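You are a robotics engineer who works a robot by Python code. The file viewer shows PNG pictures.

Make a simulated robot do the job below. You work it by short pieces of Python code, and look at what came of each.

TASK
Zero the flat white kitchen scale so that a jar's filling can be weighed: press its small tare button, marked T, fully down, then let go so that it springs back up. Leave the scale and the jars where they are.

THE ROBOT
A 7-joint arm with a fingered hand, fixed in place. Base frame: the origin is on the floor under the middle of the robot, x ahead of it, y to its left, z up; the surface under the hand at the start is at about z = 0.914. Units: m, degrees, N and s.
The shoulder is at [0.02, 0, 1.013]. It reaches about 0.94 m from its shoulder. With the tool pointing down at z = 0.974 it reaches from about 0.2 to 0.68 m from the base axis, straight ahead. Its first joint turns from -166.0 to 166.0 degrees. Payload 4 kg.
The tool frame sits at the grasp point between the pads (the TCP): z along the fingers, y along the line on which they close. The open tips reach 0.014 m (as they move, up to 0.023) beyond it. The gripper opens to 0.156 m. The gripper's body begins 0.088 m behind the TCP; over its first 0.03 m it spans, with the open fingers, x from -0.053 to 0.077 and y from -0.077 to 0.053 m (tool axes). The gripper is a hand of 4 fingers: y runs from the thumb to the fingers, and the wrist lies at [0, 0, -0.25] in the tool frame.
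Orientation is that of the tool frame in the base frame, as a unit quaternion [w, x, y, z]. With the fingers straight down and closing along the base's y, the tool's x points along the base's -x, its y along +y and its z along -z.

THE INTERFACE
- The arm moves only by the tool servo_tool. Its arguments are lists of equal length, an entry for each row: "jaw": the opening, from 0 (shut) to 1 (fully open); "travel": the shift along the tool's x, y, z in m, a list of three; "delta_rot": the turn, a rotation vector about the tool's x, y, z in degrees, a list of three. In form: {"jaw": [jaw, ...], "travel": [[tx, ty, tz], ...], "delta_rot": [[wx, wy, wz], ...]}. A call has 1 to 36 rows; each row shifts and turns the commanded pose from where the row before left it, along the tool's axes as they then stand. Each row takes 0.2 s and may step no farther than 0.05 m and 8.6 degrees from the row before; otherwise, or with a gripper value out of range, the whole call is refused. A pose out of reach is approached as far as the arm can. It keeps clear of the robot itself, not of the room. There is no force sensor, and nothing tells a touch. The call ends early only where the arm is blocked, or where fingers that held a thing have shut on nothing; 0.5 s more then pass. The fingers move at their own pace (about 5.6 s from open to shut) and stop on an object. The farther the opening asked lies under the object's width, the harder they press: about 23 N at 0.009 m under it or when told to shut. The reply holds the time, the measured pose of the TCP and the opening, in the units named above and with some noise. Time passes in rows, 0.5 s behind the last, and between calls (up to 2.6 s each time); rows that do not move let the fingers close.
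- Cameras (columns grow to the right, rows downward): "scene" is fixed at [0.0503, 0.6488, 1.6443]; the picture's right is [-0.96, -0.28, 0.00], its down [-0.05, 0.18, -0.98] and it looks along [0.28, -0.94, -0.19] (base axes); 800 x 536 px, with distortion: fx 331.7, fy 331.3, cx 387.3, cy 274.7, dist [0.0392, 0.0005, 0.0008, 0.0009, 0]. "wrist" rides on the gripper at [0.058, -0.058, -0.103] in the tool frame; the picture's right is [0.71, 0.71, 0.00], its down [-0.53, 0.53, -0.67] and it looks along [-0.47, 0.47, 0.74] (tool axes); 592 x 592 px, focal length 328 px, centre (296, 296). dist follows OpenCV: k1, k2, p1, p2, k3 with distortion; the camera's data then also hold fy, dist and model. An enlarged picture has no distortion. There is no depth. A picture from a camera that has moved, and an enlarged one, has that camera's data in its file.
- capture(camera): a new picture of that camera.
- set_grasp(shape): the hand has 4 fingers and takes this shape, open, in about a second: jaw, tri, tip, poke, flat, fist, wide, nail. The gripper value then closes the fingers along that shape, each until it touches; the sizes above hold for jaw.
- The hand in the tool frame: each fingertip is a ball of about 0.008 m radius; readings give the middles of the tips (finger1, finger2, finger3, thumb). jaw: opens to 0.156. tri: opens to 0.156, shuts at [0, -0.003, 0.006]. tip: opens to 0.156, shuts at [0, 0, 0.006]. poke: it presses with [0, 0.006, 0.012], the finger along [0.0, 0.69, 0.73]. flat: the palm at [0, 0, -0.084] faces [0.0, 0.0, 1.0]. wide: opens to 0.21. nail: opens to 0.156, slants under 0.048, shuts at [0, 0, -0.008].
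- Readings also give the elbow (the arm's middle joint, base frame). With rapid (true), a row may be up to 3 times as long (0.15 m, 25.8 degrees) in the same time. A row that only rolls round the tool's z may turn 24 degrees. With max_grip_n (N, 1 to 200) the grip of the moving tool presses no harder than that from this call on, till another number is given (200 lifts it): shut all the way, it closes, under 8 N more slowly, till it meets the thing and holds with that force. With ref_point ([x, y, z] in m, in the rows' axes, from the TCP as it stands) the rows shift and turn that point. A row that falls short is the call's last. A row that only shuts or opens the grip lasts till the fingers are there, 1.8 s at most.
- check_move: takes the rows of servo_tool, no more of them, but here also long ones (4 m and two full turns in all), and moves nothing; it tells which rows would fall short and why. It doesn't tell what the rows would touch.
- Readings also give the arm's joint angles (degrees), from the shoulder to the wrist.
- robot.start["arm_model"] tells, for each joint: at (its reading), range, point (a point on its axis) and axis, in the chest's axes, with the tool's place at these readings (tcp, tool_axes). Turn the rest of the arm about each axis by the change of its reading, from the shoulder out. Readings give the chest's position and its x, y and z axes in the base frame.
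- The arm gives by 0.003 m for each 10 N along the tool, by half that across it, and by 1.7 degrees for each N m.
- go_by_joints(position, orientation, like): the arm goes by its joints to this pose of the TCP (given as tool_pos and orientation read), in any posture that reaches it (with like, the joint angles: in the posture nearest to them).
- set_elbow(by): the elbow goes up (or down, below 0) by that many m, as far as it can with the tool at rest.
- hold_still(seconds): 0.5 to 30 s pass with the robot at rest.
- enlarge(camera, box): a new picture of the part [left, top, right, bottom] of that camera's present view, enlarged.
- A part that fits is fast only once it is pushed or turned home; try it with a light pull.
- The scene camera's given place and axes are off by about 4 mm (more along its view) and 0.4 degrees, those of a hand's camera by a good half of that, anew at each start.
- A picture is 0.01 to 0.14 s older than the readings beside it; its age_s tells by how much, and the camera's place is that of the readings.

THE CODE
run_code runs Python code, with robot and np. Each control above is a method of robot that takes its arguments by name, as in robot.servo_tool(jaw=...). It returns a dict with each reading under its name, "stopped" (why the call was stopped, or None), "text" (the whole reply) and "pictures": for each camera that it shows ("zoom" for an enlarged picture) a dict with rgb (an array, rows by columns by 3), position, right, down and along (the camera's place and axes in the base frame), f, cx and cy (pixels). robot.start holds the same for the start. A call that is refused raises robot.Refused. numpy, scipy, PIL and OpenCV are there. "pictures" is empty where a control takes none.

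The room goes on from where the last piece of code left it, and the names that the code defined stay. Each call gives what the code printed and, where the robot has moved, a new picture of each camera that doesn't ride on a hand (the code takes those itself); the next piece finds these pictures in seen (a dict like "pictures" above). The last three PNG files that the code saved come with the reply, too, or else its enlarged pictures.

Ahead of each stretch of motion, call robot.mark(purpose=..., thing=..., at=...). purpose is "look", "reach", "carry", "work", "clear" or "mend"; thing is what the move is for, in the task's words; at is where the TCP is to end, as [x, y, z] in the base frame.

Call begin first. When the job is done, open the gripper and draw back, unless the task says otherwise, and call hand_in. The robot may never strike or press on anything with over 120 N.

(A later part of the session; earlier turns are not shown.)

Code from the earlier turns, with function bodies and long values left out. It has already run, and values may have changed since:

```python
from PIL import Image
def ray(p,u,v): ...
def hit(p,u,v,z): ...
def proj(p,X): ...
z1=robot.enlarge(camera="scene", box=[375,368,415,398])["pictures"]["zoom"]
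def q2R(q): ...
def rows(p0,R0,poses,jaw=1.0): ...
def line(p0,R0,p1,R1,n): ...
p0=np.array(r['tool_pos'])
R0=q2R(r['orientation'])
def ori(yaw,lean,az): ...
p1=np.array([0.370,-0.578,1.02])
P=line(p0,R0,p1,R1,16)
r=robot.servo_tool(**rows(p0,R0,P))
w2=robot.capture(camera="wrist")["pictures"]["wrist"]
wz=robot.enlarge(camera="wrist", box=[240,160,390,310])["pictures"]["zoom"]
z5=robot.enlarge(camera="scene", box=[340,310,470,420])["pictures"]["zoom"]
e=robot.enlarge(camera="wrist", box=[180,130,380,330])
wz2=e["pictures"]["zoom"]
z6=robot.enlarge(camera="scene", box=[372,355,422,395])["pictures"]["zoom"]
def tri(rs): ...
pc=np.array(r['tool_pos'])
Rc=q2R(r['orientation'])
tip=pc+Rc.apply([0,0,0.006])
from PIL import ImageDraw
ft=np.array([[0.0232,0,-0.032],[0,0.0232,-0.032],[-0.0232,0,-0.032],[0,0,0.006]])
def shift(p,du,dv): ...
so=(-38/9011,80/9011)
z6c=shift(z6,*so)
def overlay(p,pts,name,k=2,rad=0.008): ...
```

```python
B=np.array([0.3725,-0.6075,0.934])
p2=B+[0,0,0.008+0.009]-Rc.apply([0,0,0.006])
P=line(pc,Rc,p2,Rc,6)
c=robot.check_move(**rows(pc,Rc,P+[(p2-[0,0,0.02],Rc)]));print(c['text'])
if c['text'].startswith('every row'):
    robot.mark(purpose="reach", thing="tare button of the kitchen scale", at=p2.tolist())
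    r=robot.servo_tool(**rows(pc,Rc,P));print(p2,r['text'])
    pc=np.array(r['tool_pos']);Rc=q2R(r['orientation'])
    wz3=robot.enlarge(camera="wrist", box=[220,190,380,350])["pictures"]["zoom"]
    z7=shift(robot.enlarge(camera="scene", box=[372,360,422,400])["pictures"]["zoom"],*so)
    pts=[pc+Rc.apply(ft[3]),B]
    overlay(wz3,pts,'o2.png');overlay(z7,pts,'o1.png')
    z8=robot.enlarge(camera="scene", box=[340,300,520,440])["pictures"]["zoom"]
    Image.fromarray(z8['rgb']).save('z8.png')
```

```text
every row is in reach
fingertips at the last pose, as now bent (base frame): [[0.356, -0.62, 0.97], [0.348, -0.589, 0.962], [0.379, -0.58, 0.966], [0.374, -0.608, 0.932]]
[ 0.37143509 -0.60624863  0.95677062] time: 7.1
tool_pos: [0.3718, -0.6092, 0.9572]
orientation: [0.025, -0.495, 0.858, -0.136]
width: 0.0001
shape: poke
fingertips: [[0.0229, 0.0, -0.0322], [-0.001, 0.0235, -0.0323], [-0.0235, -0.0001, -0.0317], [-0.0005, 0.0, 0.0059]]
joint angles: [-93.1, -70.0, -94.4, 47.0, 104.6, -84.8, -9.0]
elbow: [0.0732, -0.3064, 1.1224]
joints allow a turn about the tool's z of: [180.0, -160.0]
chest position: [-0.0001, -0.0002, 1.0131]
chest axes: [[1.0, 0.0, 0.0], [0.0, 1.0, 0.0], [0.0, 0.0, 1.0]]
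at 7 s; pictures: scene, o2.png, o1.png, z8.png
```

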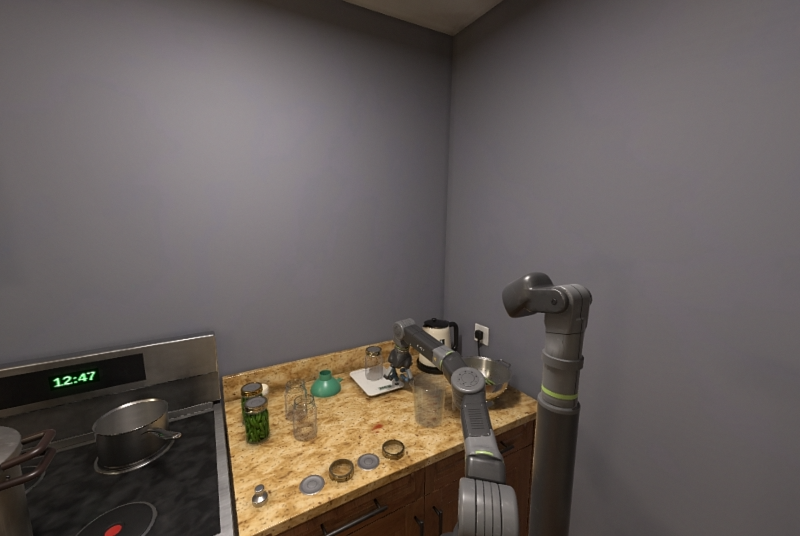

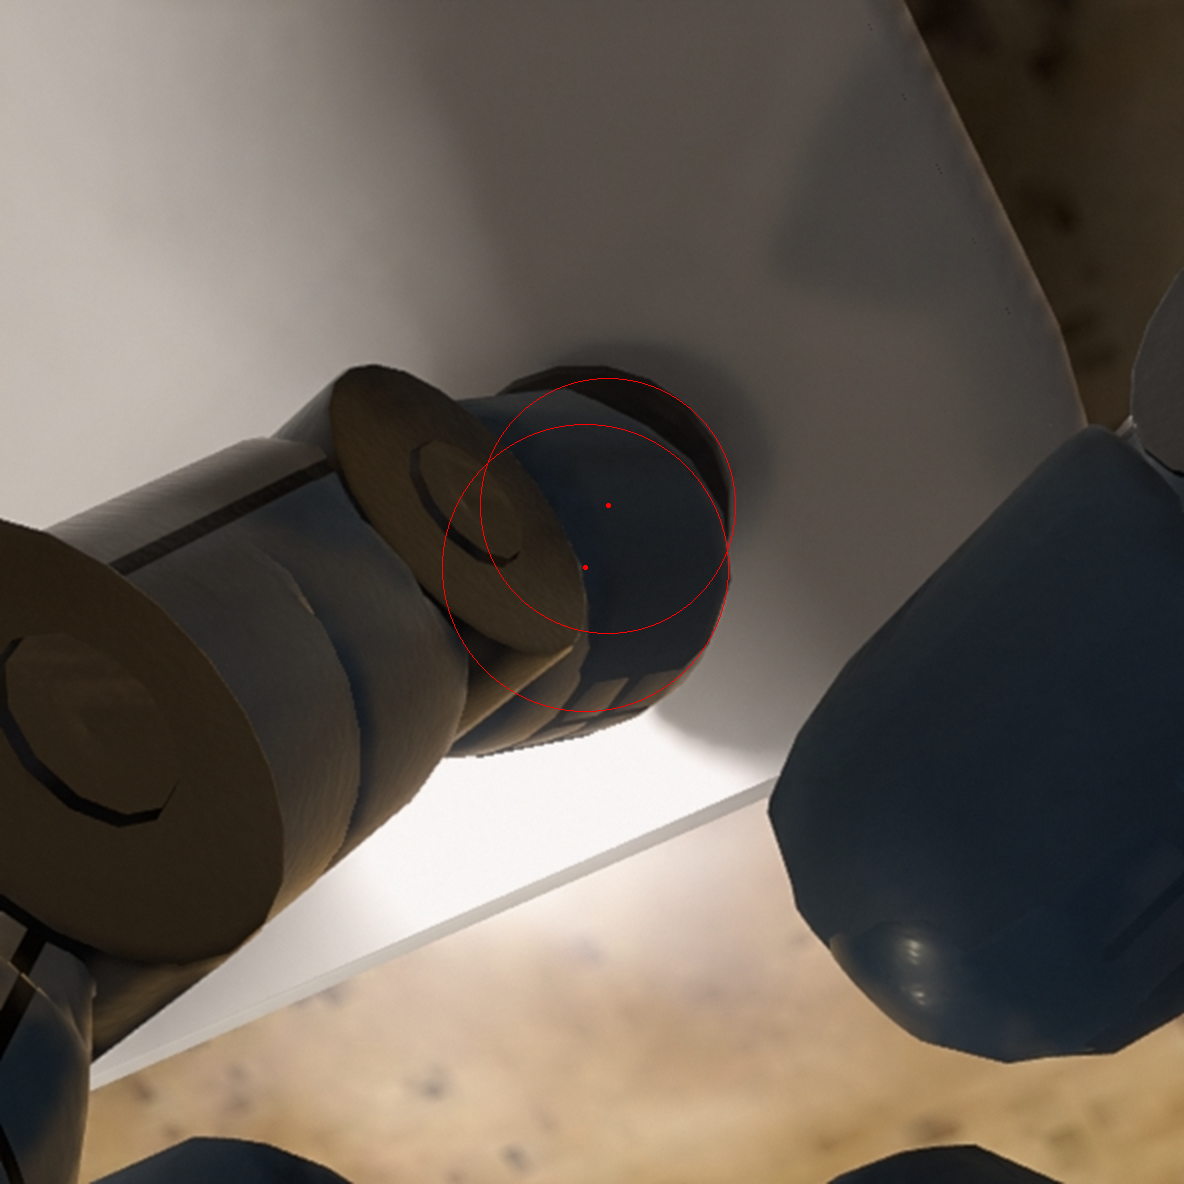

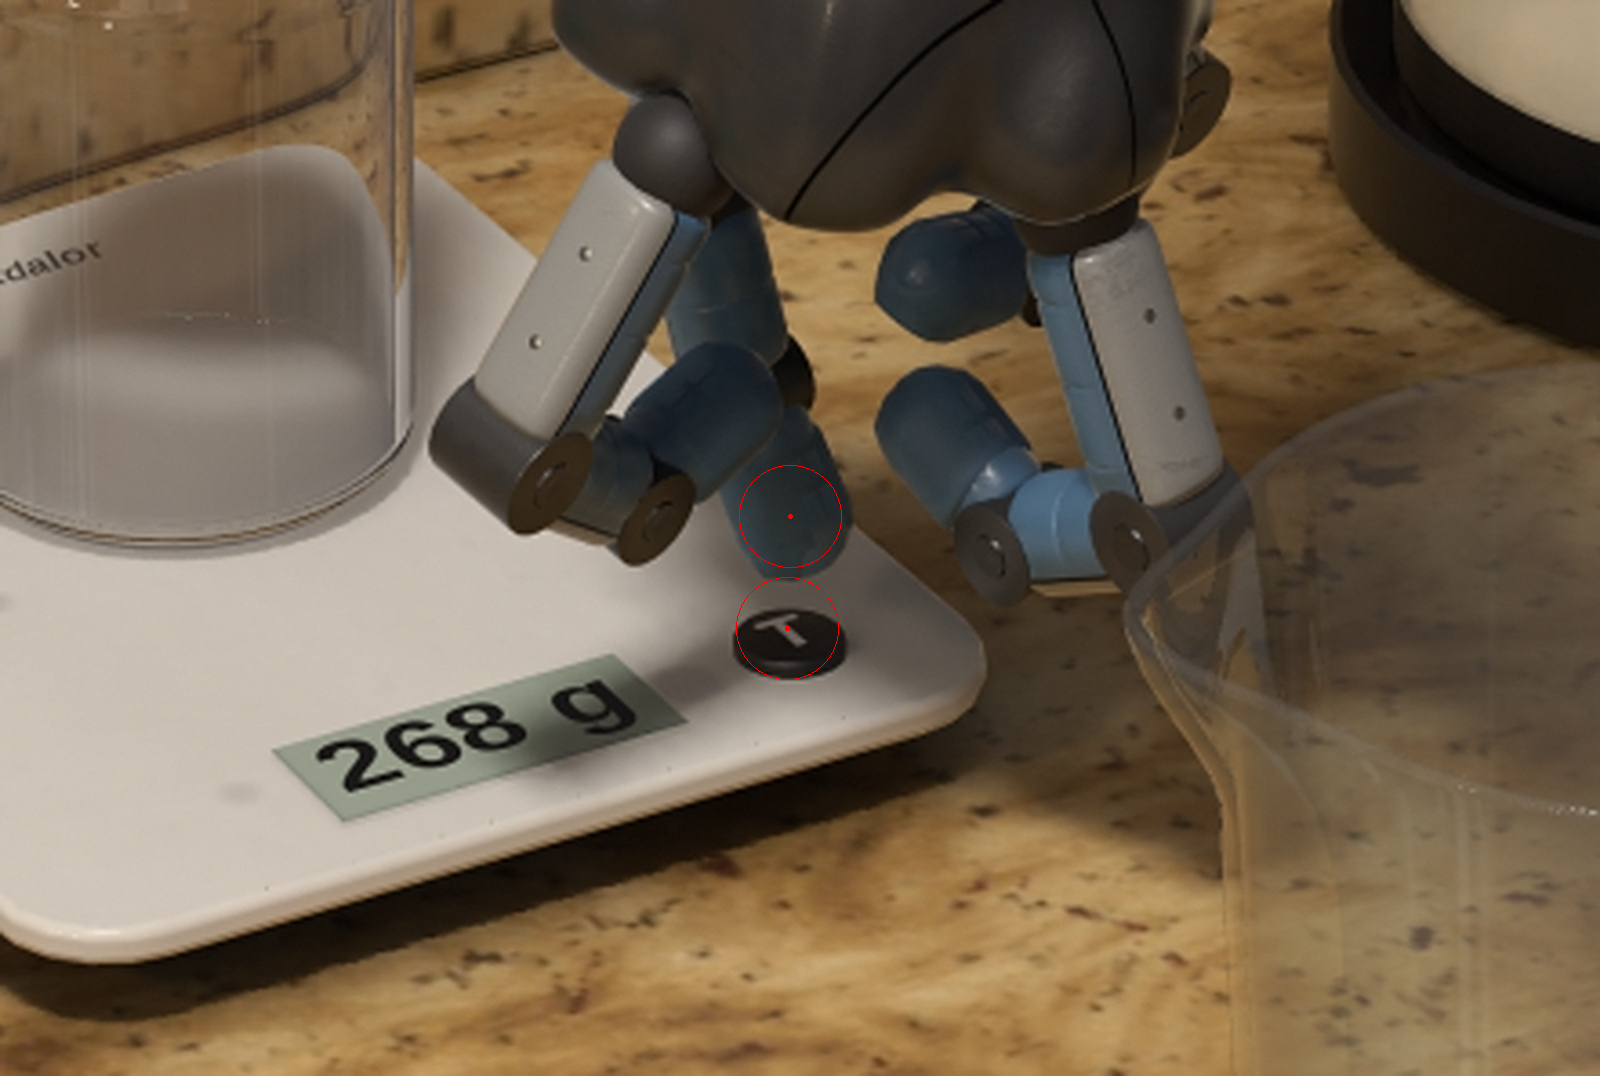

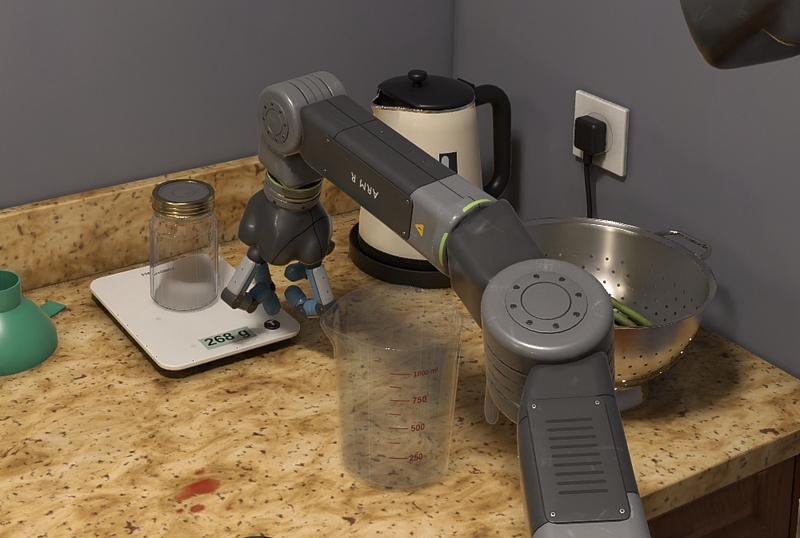

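```python
offs=[[0.0004,0.0015,-0.003],[0.0005,0.0025,-0.007],[0.0005,0.0025,-0.010],[0.0005,0.0025,-0.0125],[0.0005,0.0025,-0.0145],[0.0005,0.0025,-0.016]]
P=[(pc+np.array(o),Rc) for o in offs]
robot.mark(purpose="work", thing="tare button of the kitchen scale", at=P[-1][0].tolist())
r=robot.servo_tool(**rows(pc,Rc,P));print(P[-1][0],r['stopped'],r['text'])
pc=np.array(r['tool_pos']);Rm=q2R(r['orientation'])
wz4=robot.enlarge(camera="wrist", box=[220,190,380,350])["pictures"]["zoom"]
z9=shift(robot.enlarge(camera="scene", box=[372,360,422,400])["pictures"]["zoom"],*so)
overlay(wz4,[],'o2.png');overlay(z9,[],'o1.png')
```

```text
[ 0.3723 -0.6067  0.9412] None time: 8.7
tool_pos: [0.3755, -0.6052, 0.9473]
orientation: [0.025, -0.494, 0.858, -0.139]
width: 0.0001
shape: poke
fingertips: [[0.0229, 0.0, -0.0322], [-0.001, 0.0235, -0.0323], [-0.0235, -0.0001, -0.0317], [-0.0005, 0.0, 0.0059]]
joint angles: [-91.5, -70.6, -94.1, 50.6, 104.2, -83.2, -7.1]
elbow: [0.0626, -0.3058, 1.1164]
joints allow a turn about the tool's z of: [180.0, -160.0]
chest position: [-0.0002, 0.0, 1.0131]
chest axes: [[1.0, 0.0, 0.0001], [0.0, 1.0, -0.0002], [-0.0001, 0.0002, 1.0]]
at 9 s; pictures: scene, o2.png, o1.png
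```

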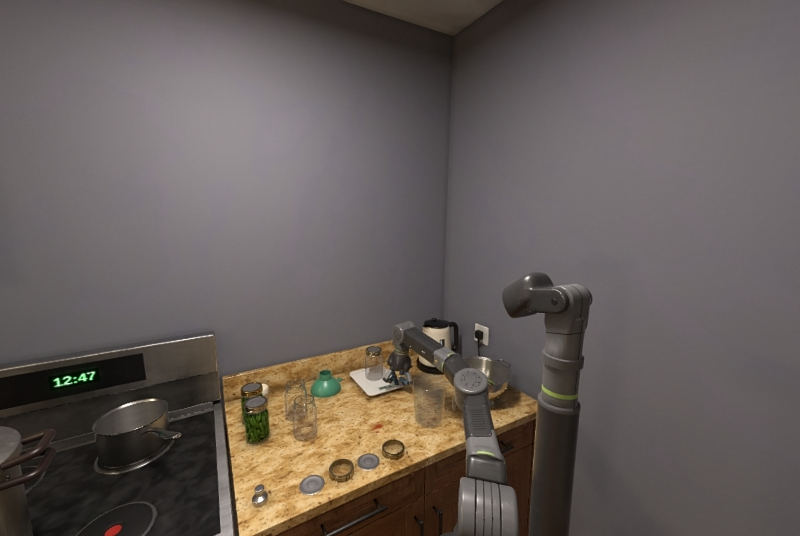

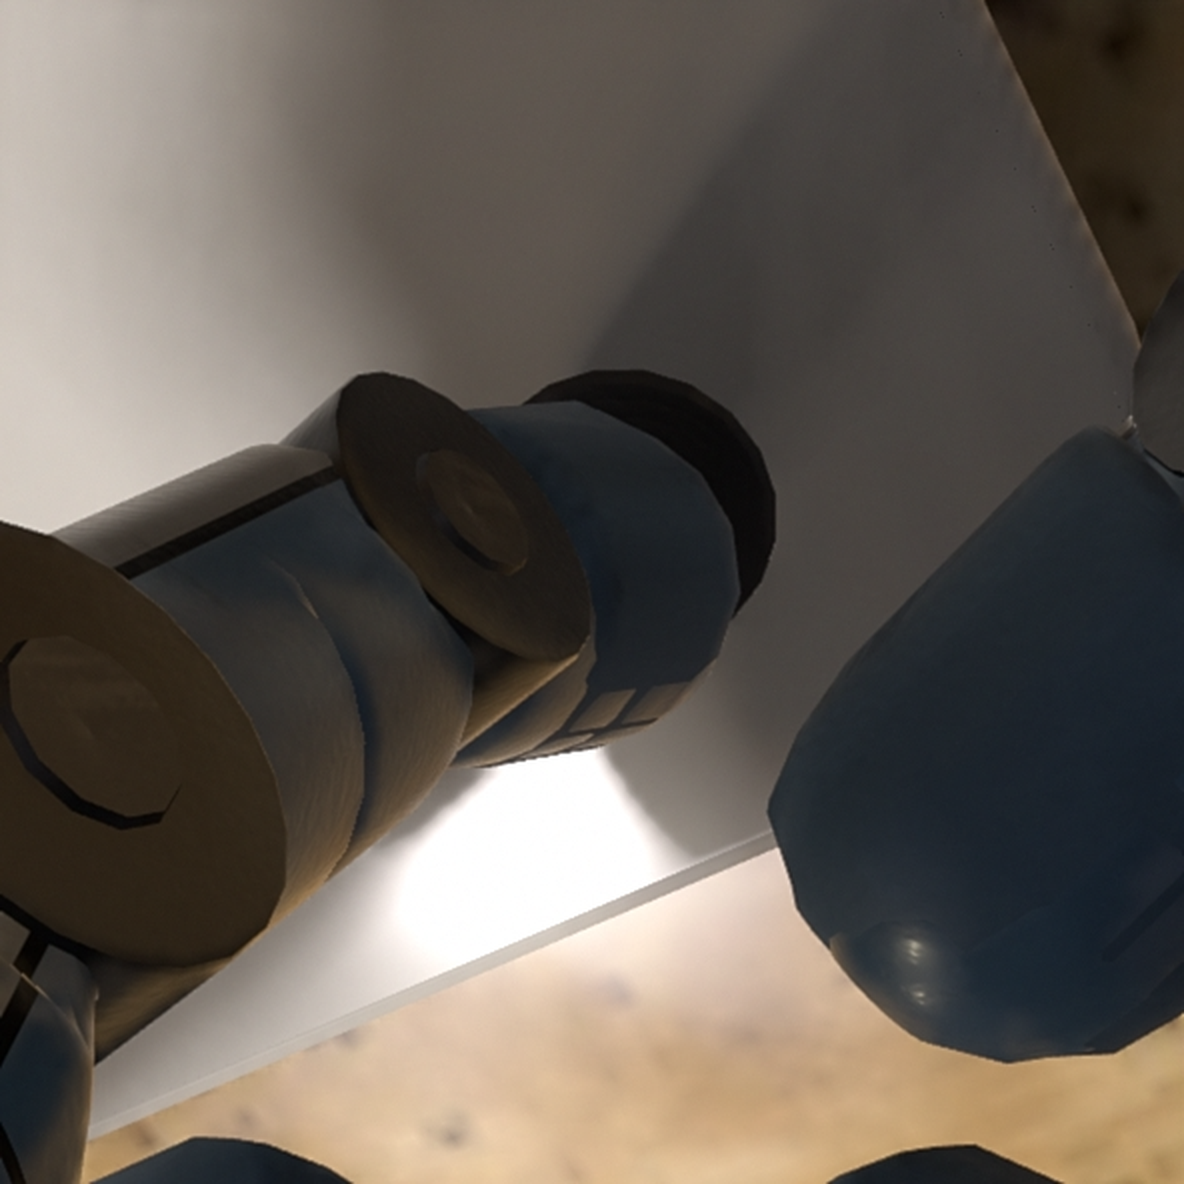

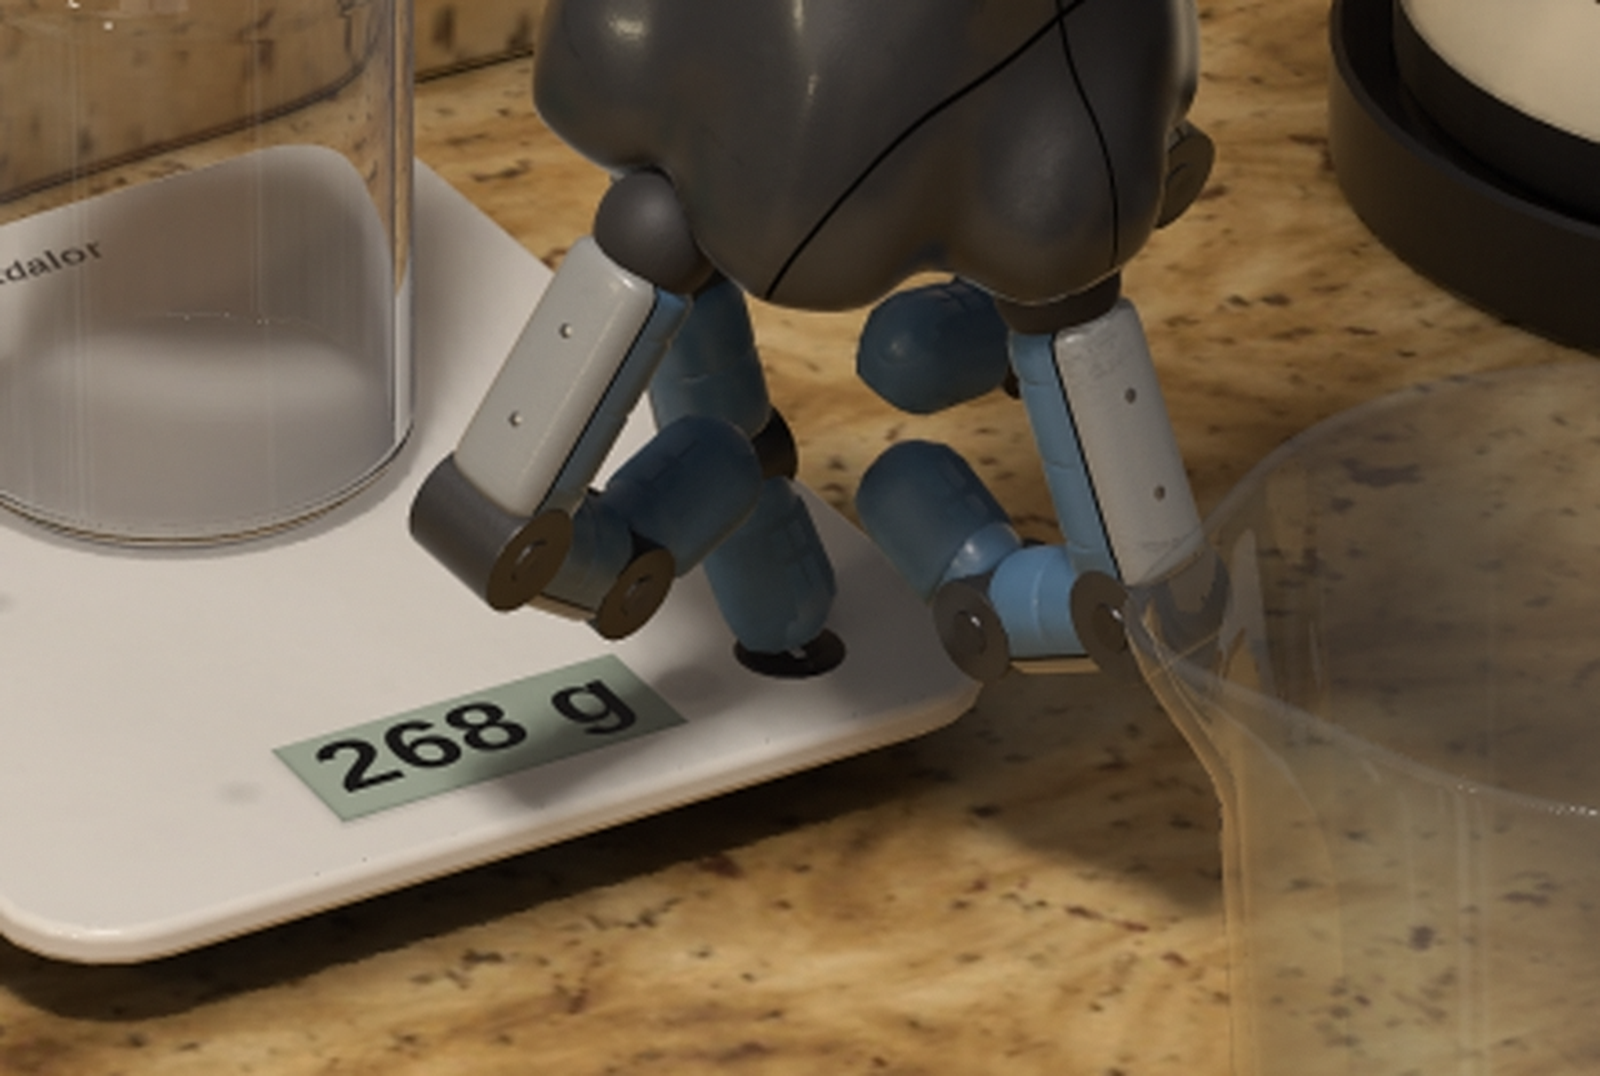

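```python
P=line(pc,Rc,pc+[0,0,0.04],Rc,4)
robot.mark(purpose="clear", thing="tare button of the kitchen scale", at=[0.373,-0.606,0.981])
r=robot.servo_tool(**rows(pc,Rc,P));print(r['stopped'],r['text'])
pc=np.array(r['tool_pos']);Rc=q2R(r['orientation'])
w5=robot.capture(camera="wrist")["pictures"]["wrist"]
z10=shift(robot.enlarge(camera="scene", box=[372,360,422,400])["pictures"]["zoom"],*so)
overlay(w5,[],'o2.png',k=1);overlay(z10,[],'o1.png')
```

```text
None time: 10.0
tool_pos: [0.3729, -0.6026, 0.9821]
orientation: [0.025, -0.495, 0.858, -0.136]
width: 0.0001
shape: poke
fingertips: [[0.0229, 0.0, -0.0322], [-0.001, 0.0235, -0.0323], [-0.0235, -0.0001, -0.0317], [-0.0005, 0.0, 0.0059]]
joint angles: [-94.1, -68.6, -92.9, 45.4, 104.6, -87.3, -9.2]
elbow: [0.0787, -0.2974, 1.1301]
joints allow a turn about the tool's z of: [180.0, -160.0]
chest position: [-0.0001, -0.0002, 1.0131]
chest axes: [[1.0, 0.0, 0.0], [0.0, 1.0, 0.0], [0.0, 0.0, 1.0]]
at 10 s; pictures: scene, o2.png, o1.png
```

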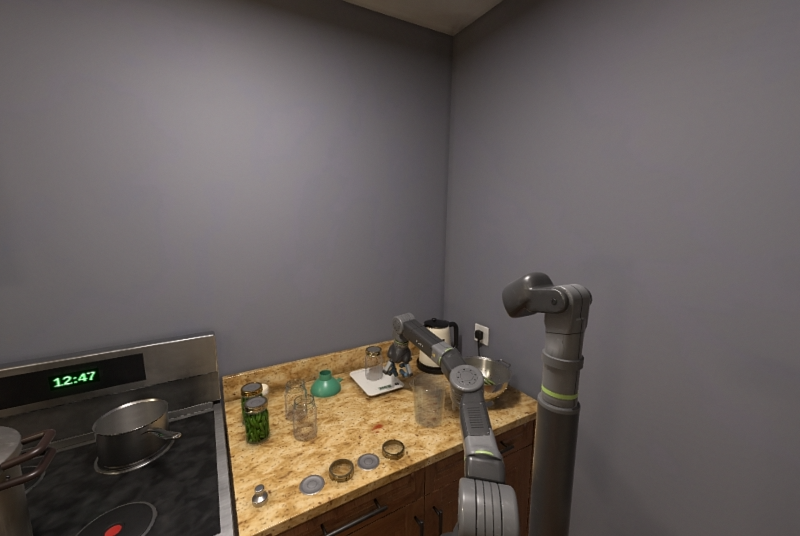

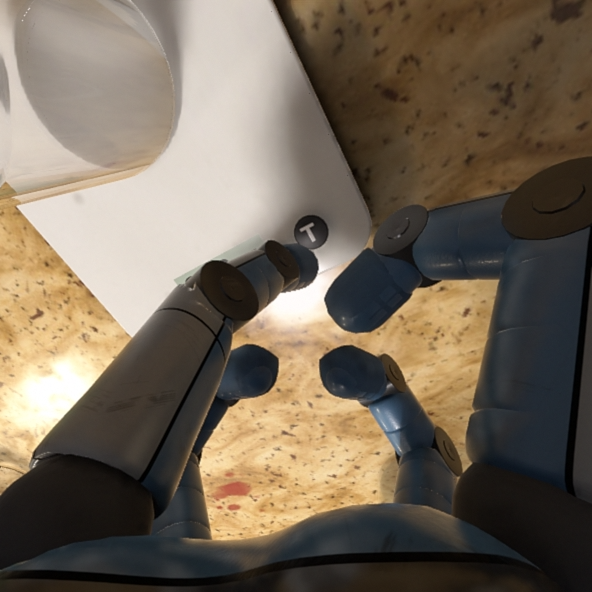

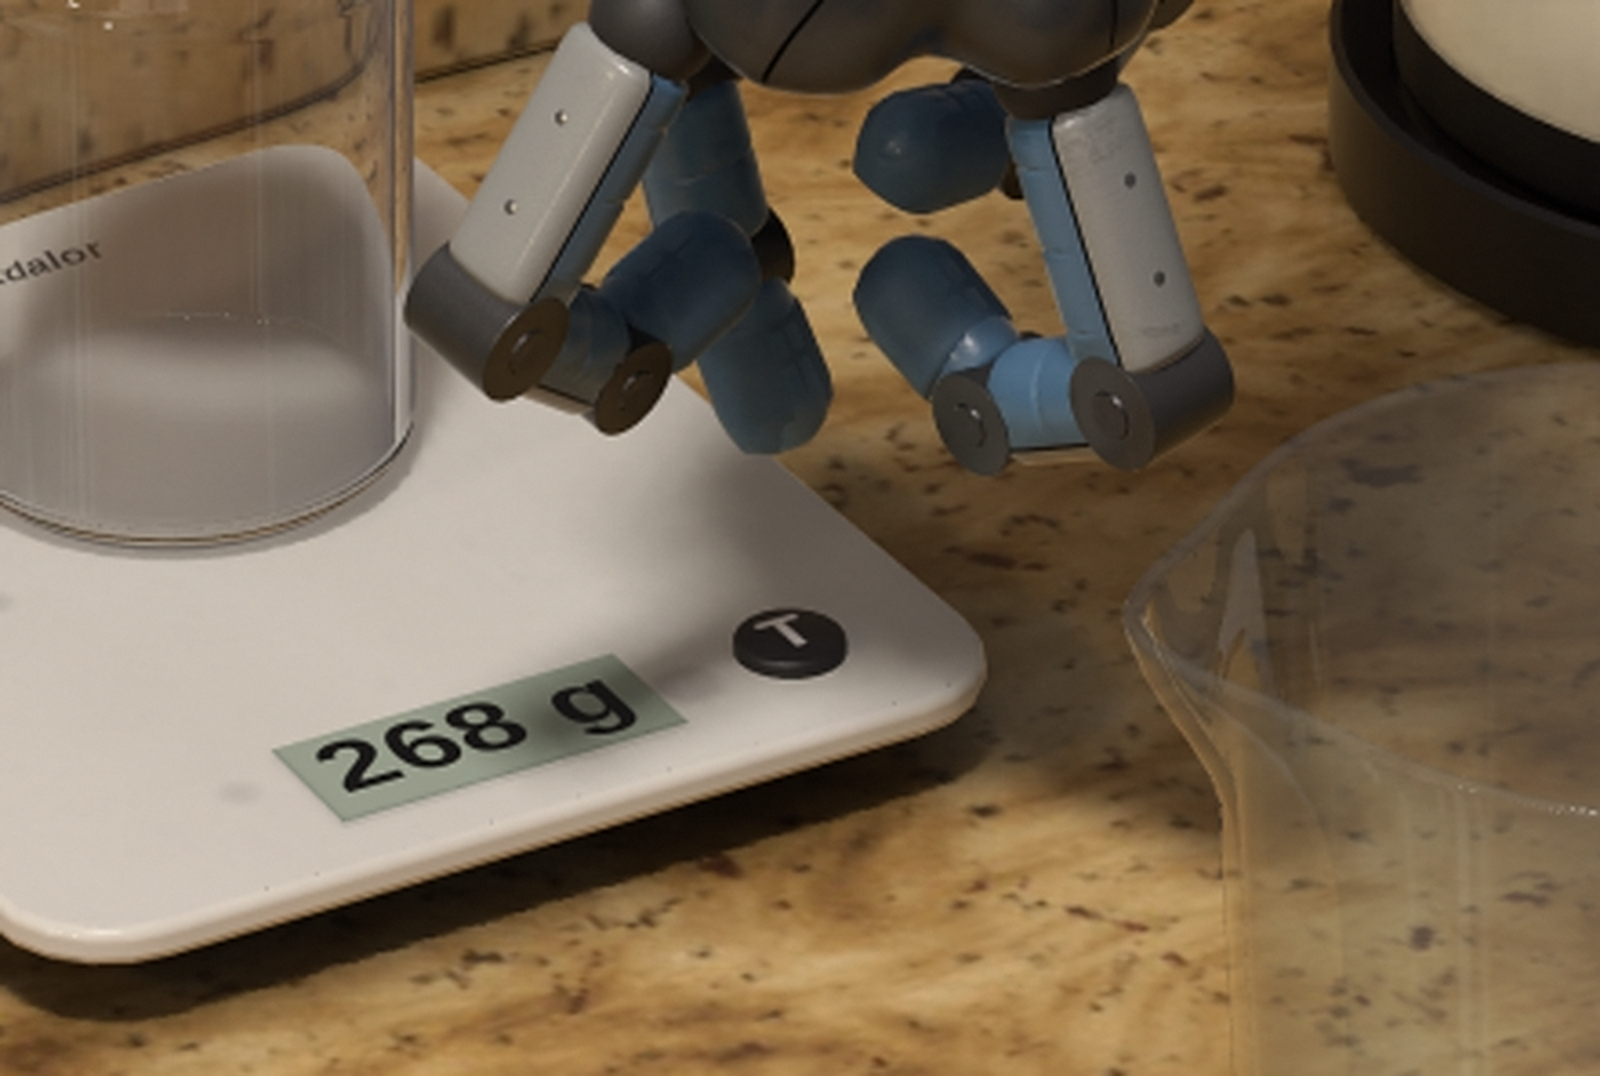

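```python
def crop(p,box,k,g=0.6):
    a=(255*(p['rgb']/255.)**g).astype(np.uint8)
    im=Image.fromarray(a).crop(box);return im.resize((im.width*k,im.height*k),Image.BICUBIC)
box=(355,285,435,350)
ims=[crop(q,box,7) for q in (z7,z9,z10)]
o=Image.new('RGB',(ims[0].width*3,ims[0].height))
for i,m in enumerate(ims): o.paste(m,(i*m.width,0))
o.save('cmp.png')
for n,q in (('before',z7),('pressed',z9),('after',z10)):
    g=q['rgb'][:,:,0].astype(float)
    for col in (395,414,417,420):
        s=g[298:345,col];i=np.where(s<65)[0]
        print(n,col,(298+i.min(),298+i.max()) if len(i) else None)
robot.hold_still(seconds=2.0)
z11=robot.enlarge(camera="scene", box=[372,360,422,400])["pictures"]["zoom"]
overlay(z11,[],'o1.png',k=1)
crop(wz4,(220,150,420,350),5,0.45).save('o2.png')
```

```text
before 395 (np.int64(304), np.int64(338))
before 414 (np.int64(309), np.int64(335))
before 417 (np.int64(311), np.int64(333))
before 420 (np.int64(313), np.int64(331))
pressed 395 (np.int64(298), np.int64(338))
pressed 414 (np.int64(298), np.int64(335))
pressed 417 (np.int64(298), np.int64(334))
pressed 420 (np.int64(301), np.int64(332))
after 395 (np.int64(305), np.int64(338))
after 414 (np.int64(309), np.int64(335))
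after 417 (np.int64(311), np.int64(333))
after 420 (np.int64(314), np.int64(331))
at 12 s; pictures: scene, cmp.png, o1.png, o2.png
```

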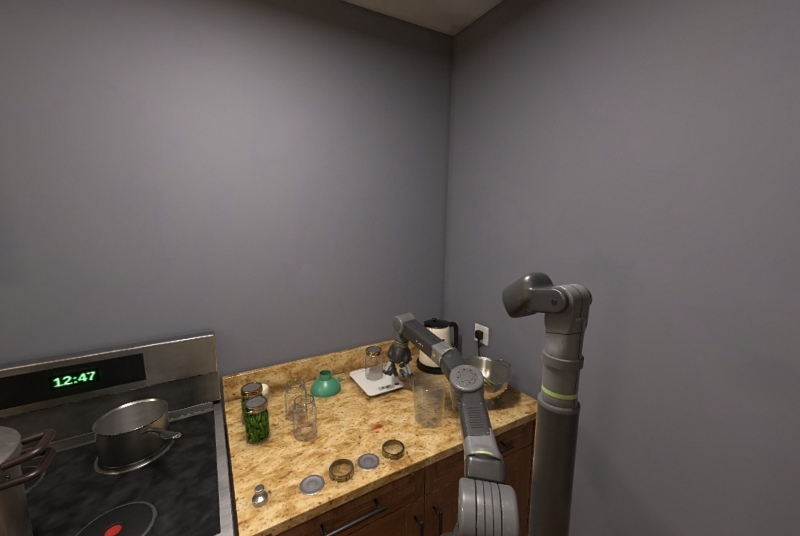

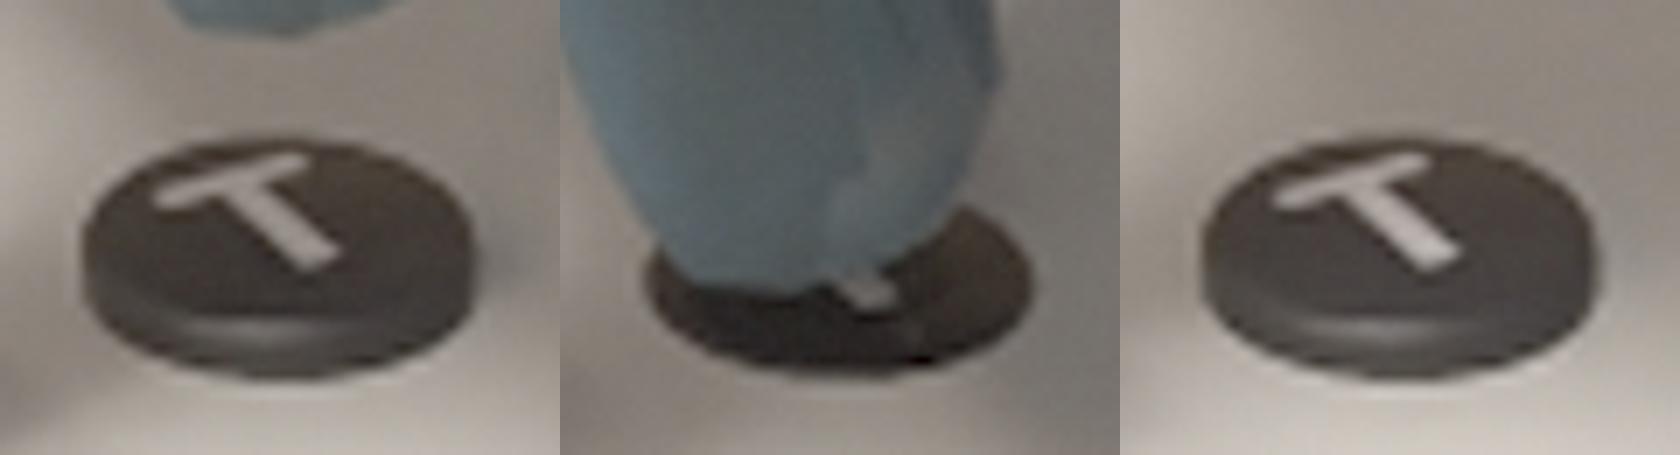

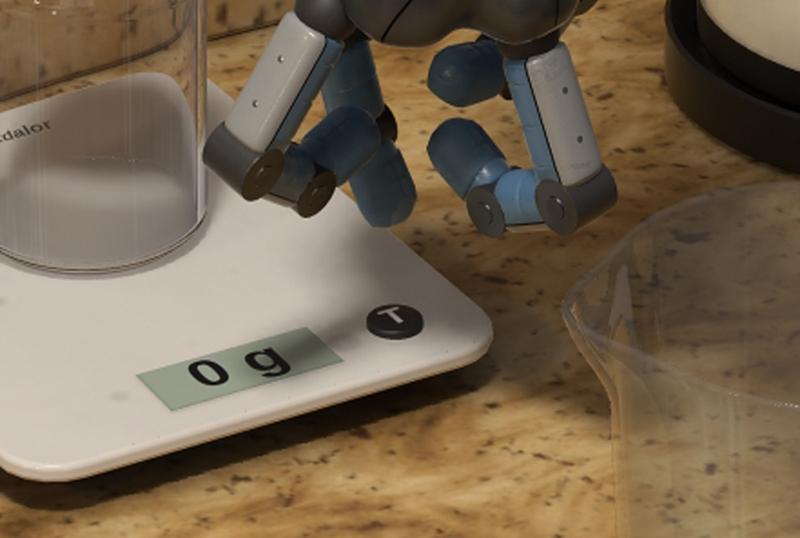

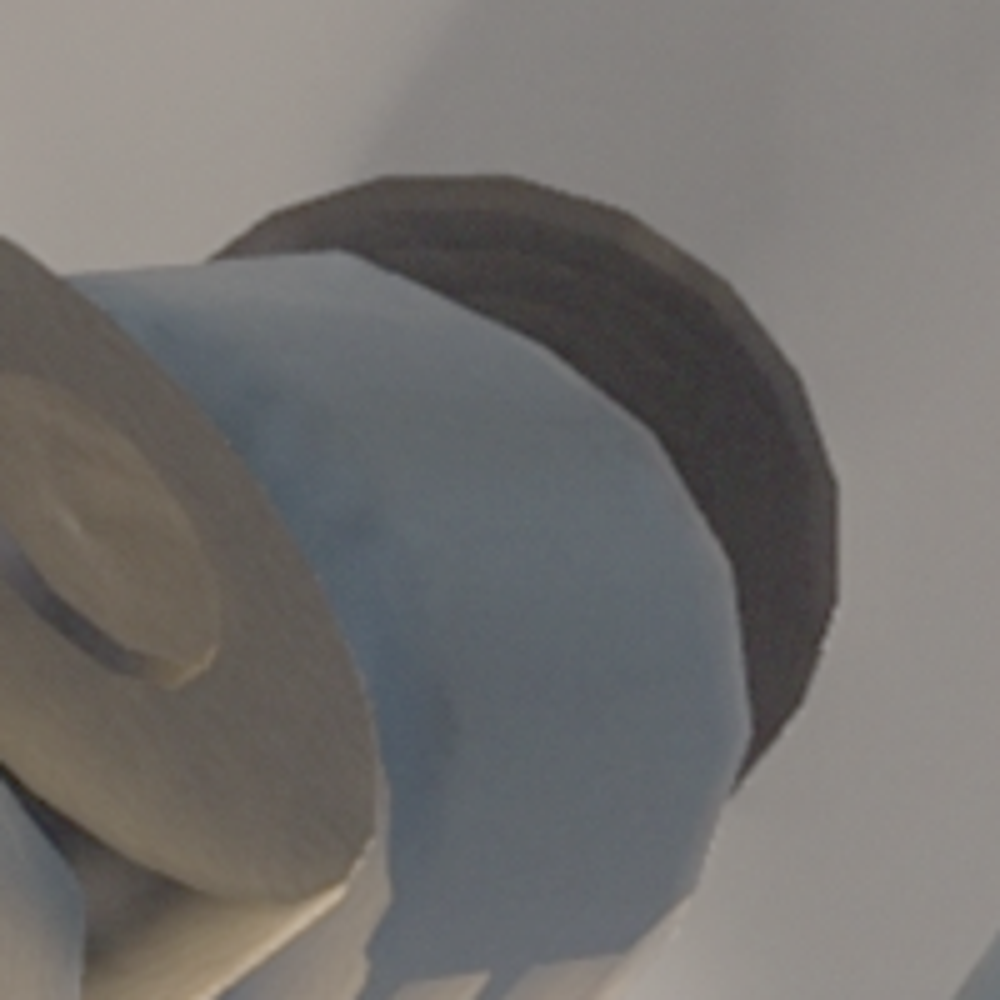

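```python
p3=np.array([0.355,-0.53,1.14])
rw=rows(pc,Rc,line(pc,Rc,p3,Rc,7))
c=robot.check_move(**rw);print(c['text'])
if c['text'].startswith('every row'):
    robot.mark(purpose="clear", thing="kitchen scale", at=p3.tolist())
    r=robot.servo_tool(**rw);print(r['stopped'],r['tool_pos'])
    if r['stopped'] is None:
        r=robot.set_grasp(shape="jaw");print(r['text'])
z12=robot.enlarge(camera="scene", box=[330,330,430,410])["pictures"]["zoom"]
overlay(z12,[],'o1.png',k=1)
z13=robot.enlarge(camera="scene", box=[300,300,550,480])["pictures"]["zoom"]
overlay(z13,[],'o2.png',k=1)
```

```text
every row is in reach
fingertips at the last pose, as now bent (base frame): [[0.339, -0.544, 1.172], [0.331, -0.514, 1.164], [0.362, -0.505, 1.168], [0.357, -0.533, 1.133]]
None [0.3561, -0.5302, 1.1412]
time: 14.7
tool_pos: [0.3559, -0.5305, 1.141]
orientation: [0.025, -0.495, 0.858, -0.136]
width: 0.1486
shape: jaw
fingertips: [[0.0831, -0.0004, 0.0076], [0.0001, 0.0828, 0.0072], [-0.0828, -0.0005, 0.0073], [0.0005, -0.0844, 0.0068]]
joint angles: [-94.3, -54.7, -87.3, 42.4, 110.2, -101.4, -7.8]
elbow: [0.0801, -0.2598, 1.2028]
chest position: [-0.0001, -0.0002, 1.0131]
chest axes: [[1.0, 0.0, 0.0], [0.0, 1.0, 0.0], [0.0, 0.0, 1.0]]
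at 15 s; pictures: scene, o1.png, o2.png
```

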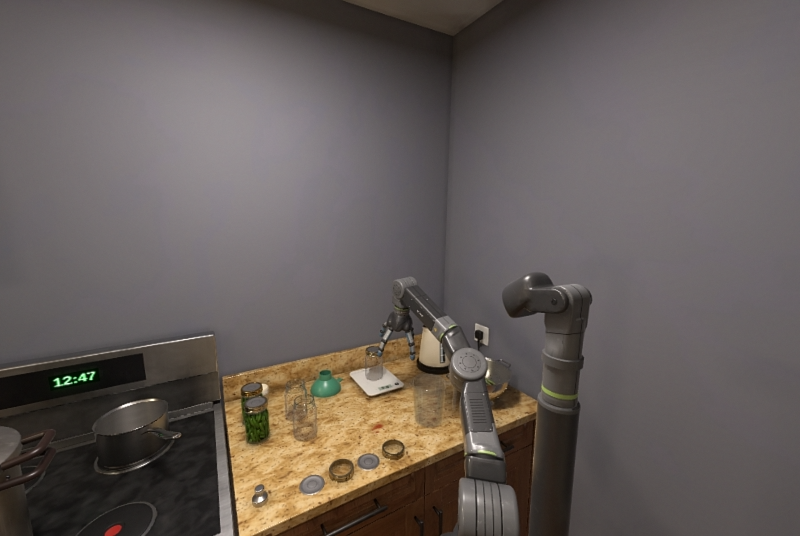

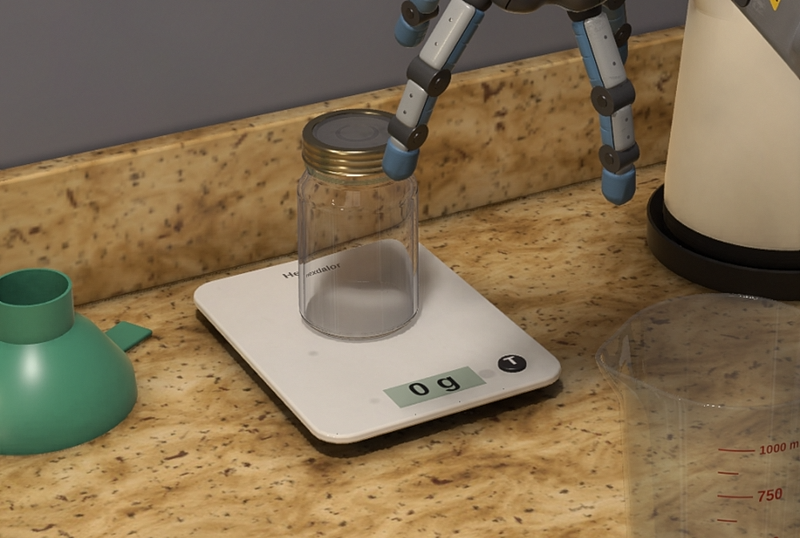

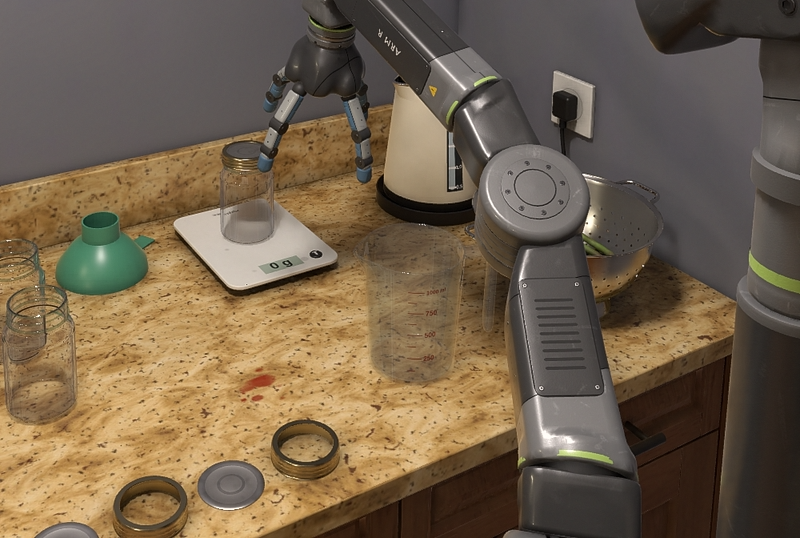

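Request:
hand_in()

```text
Handed in.
```

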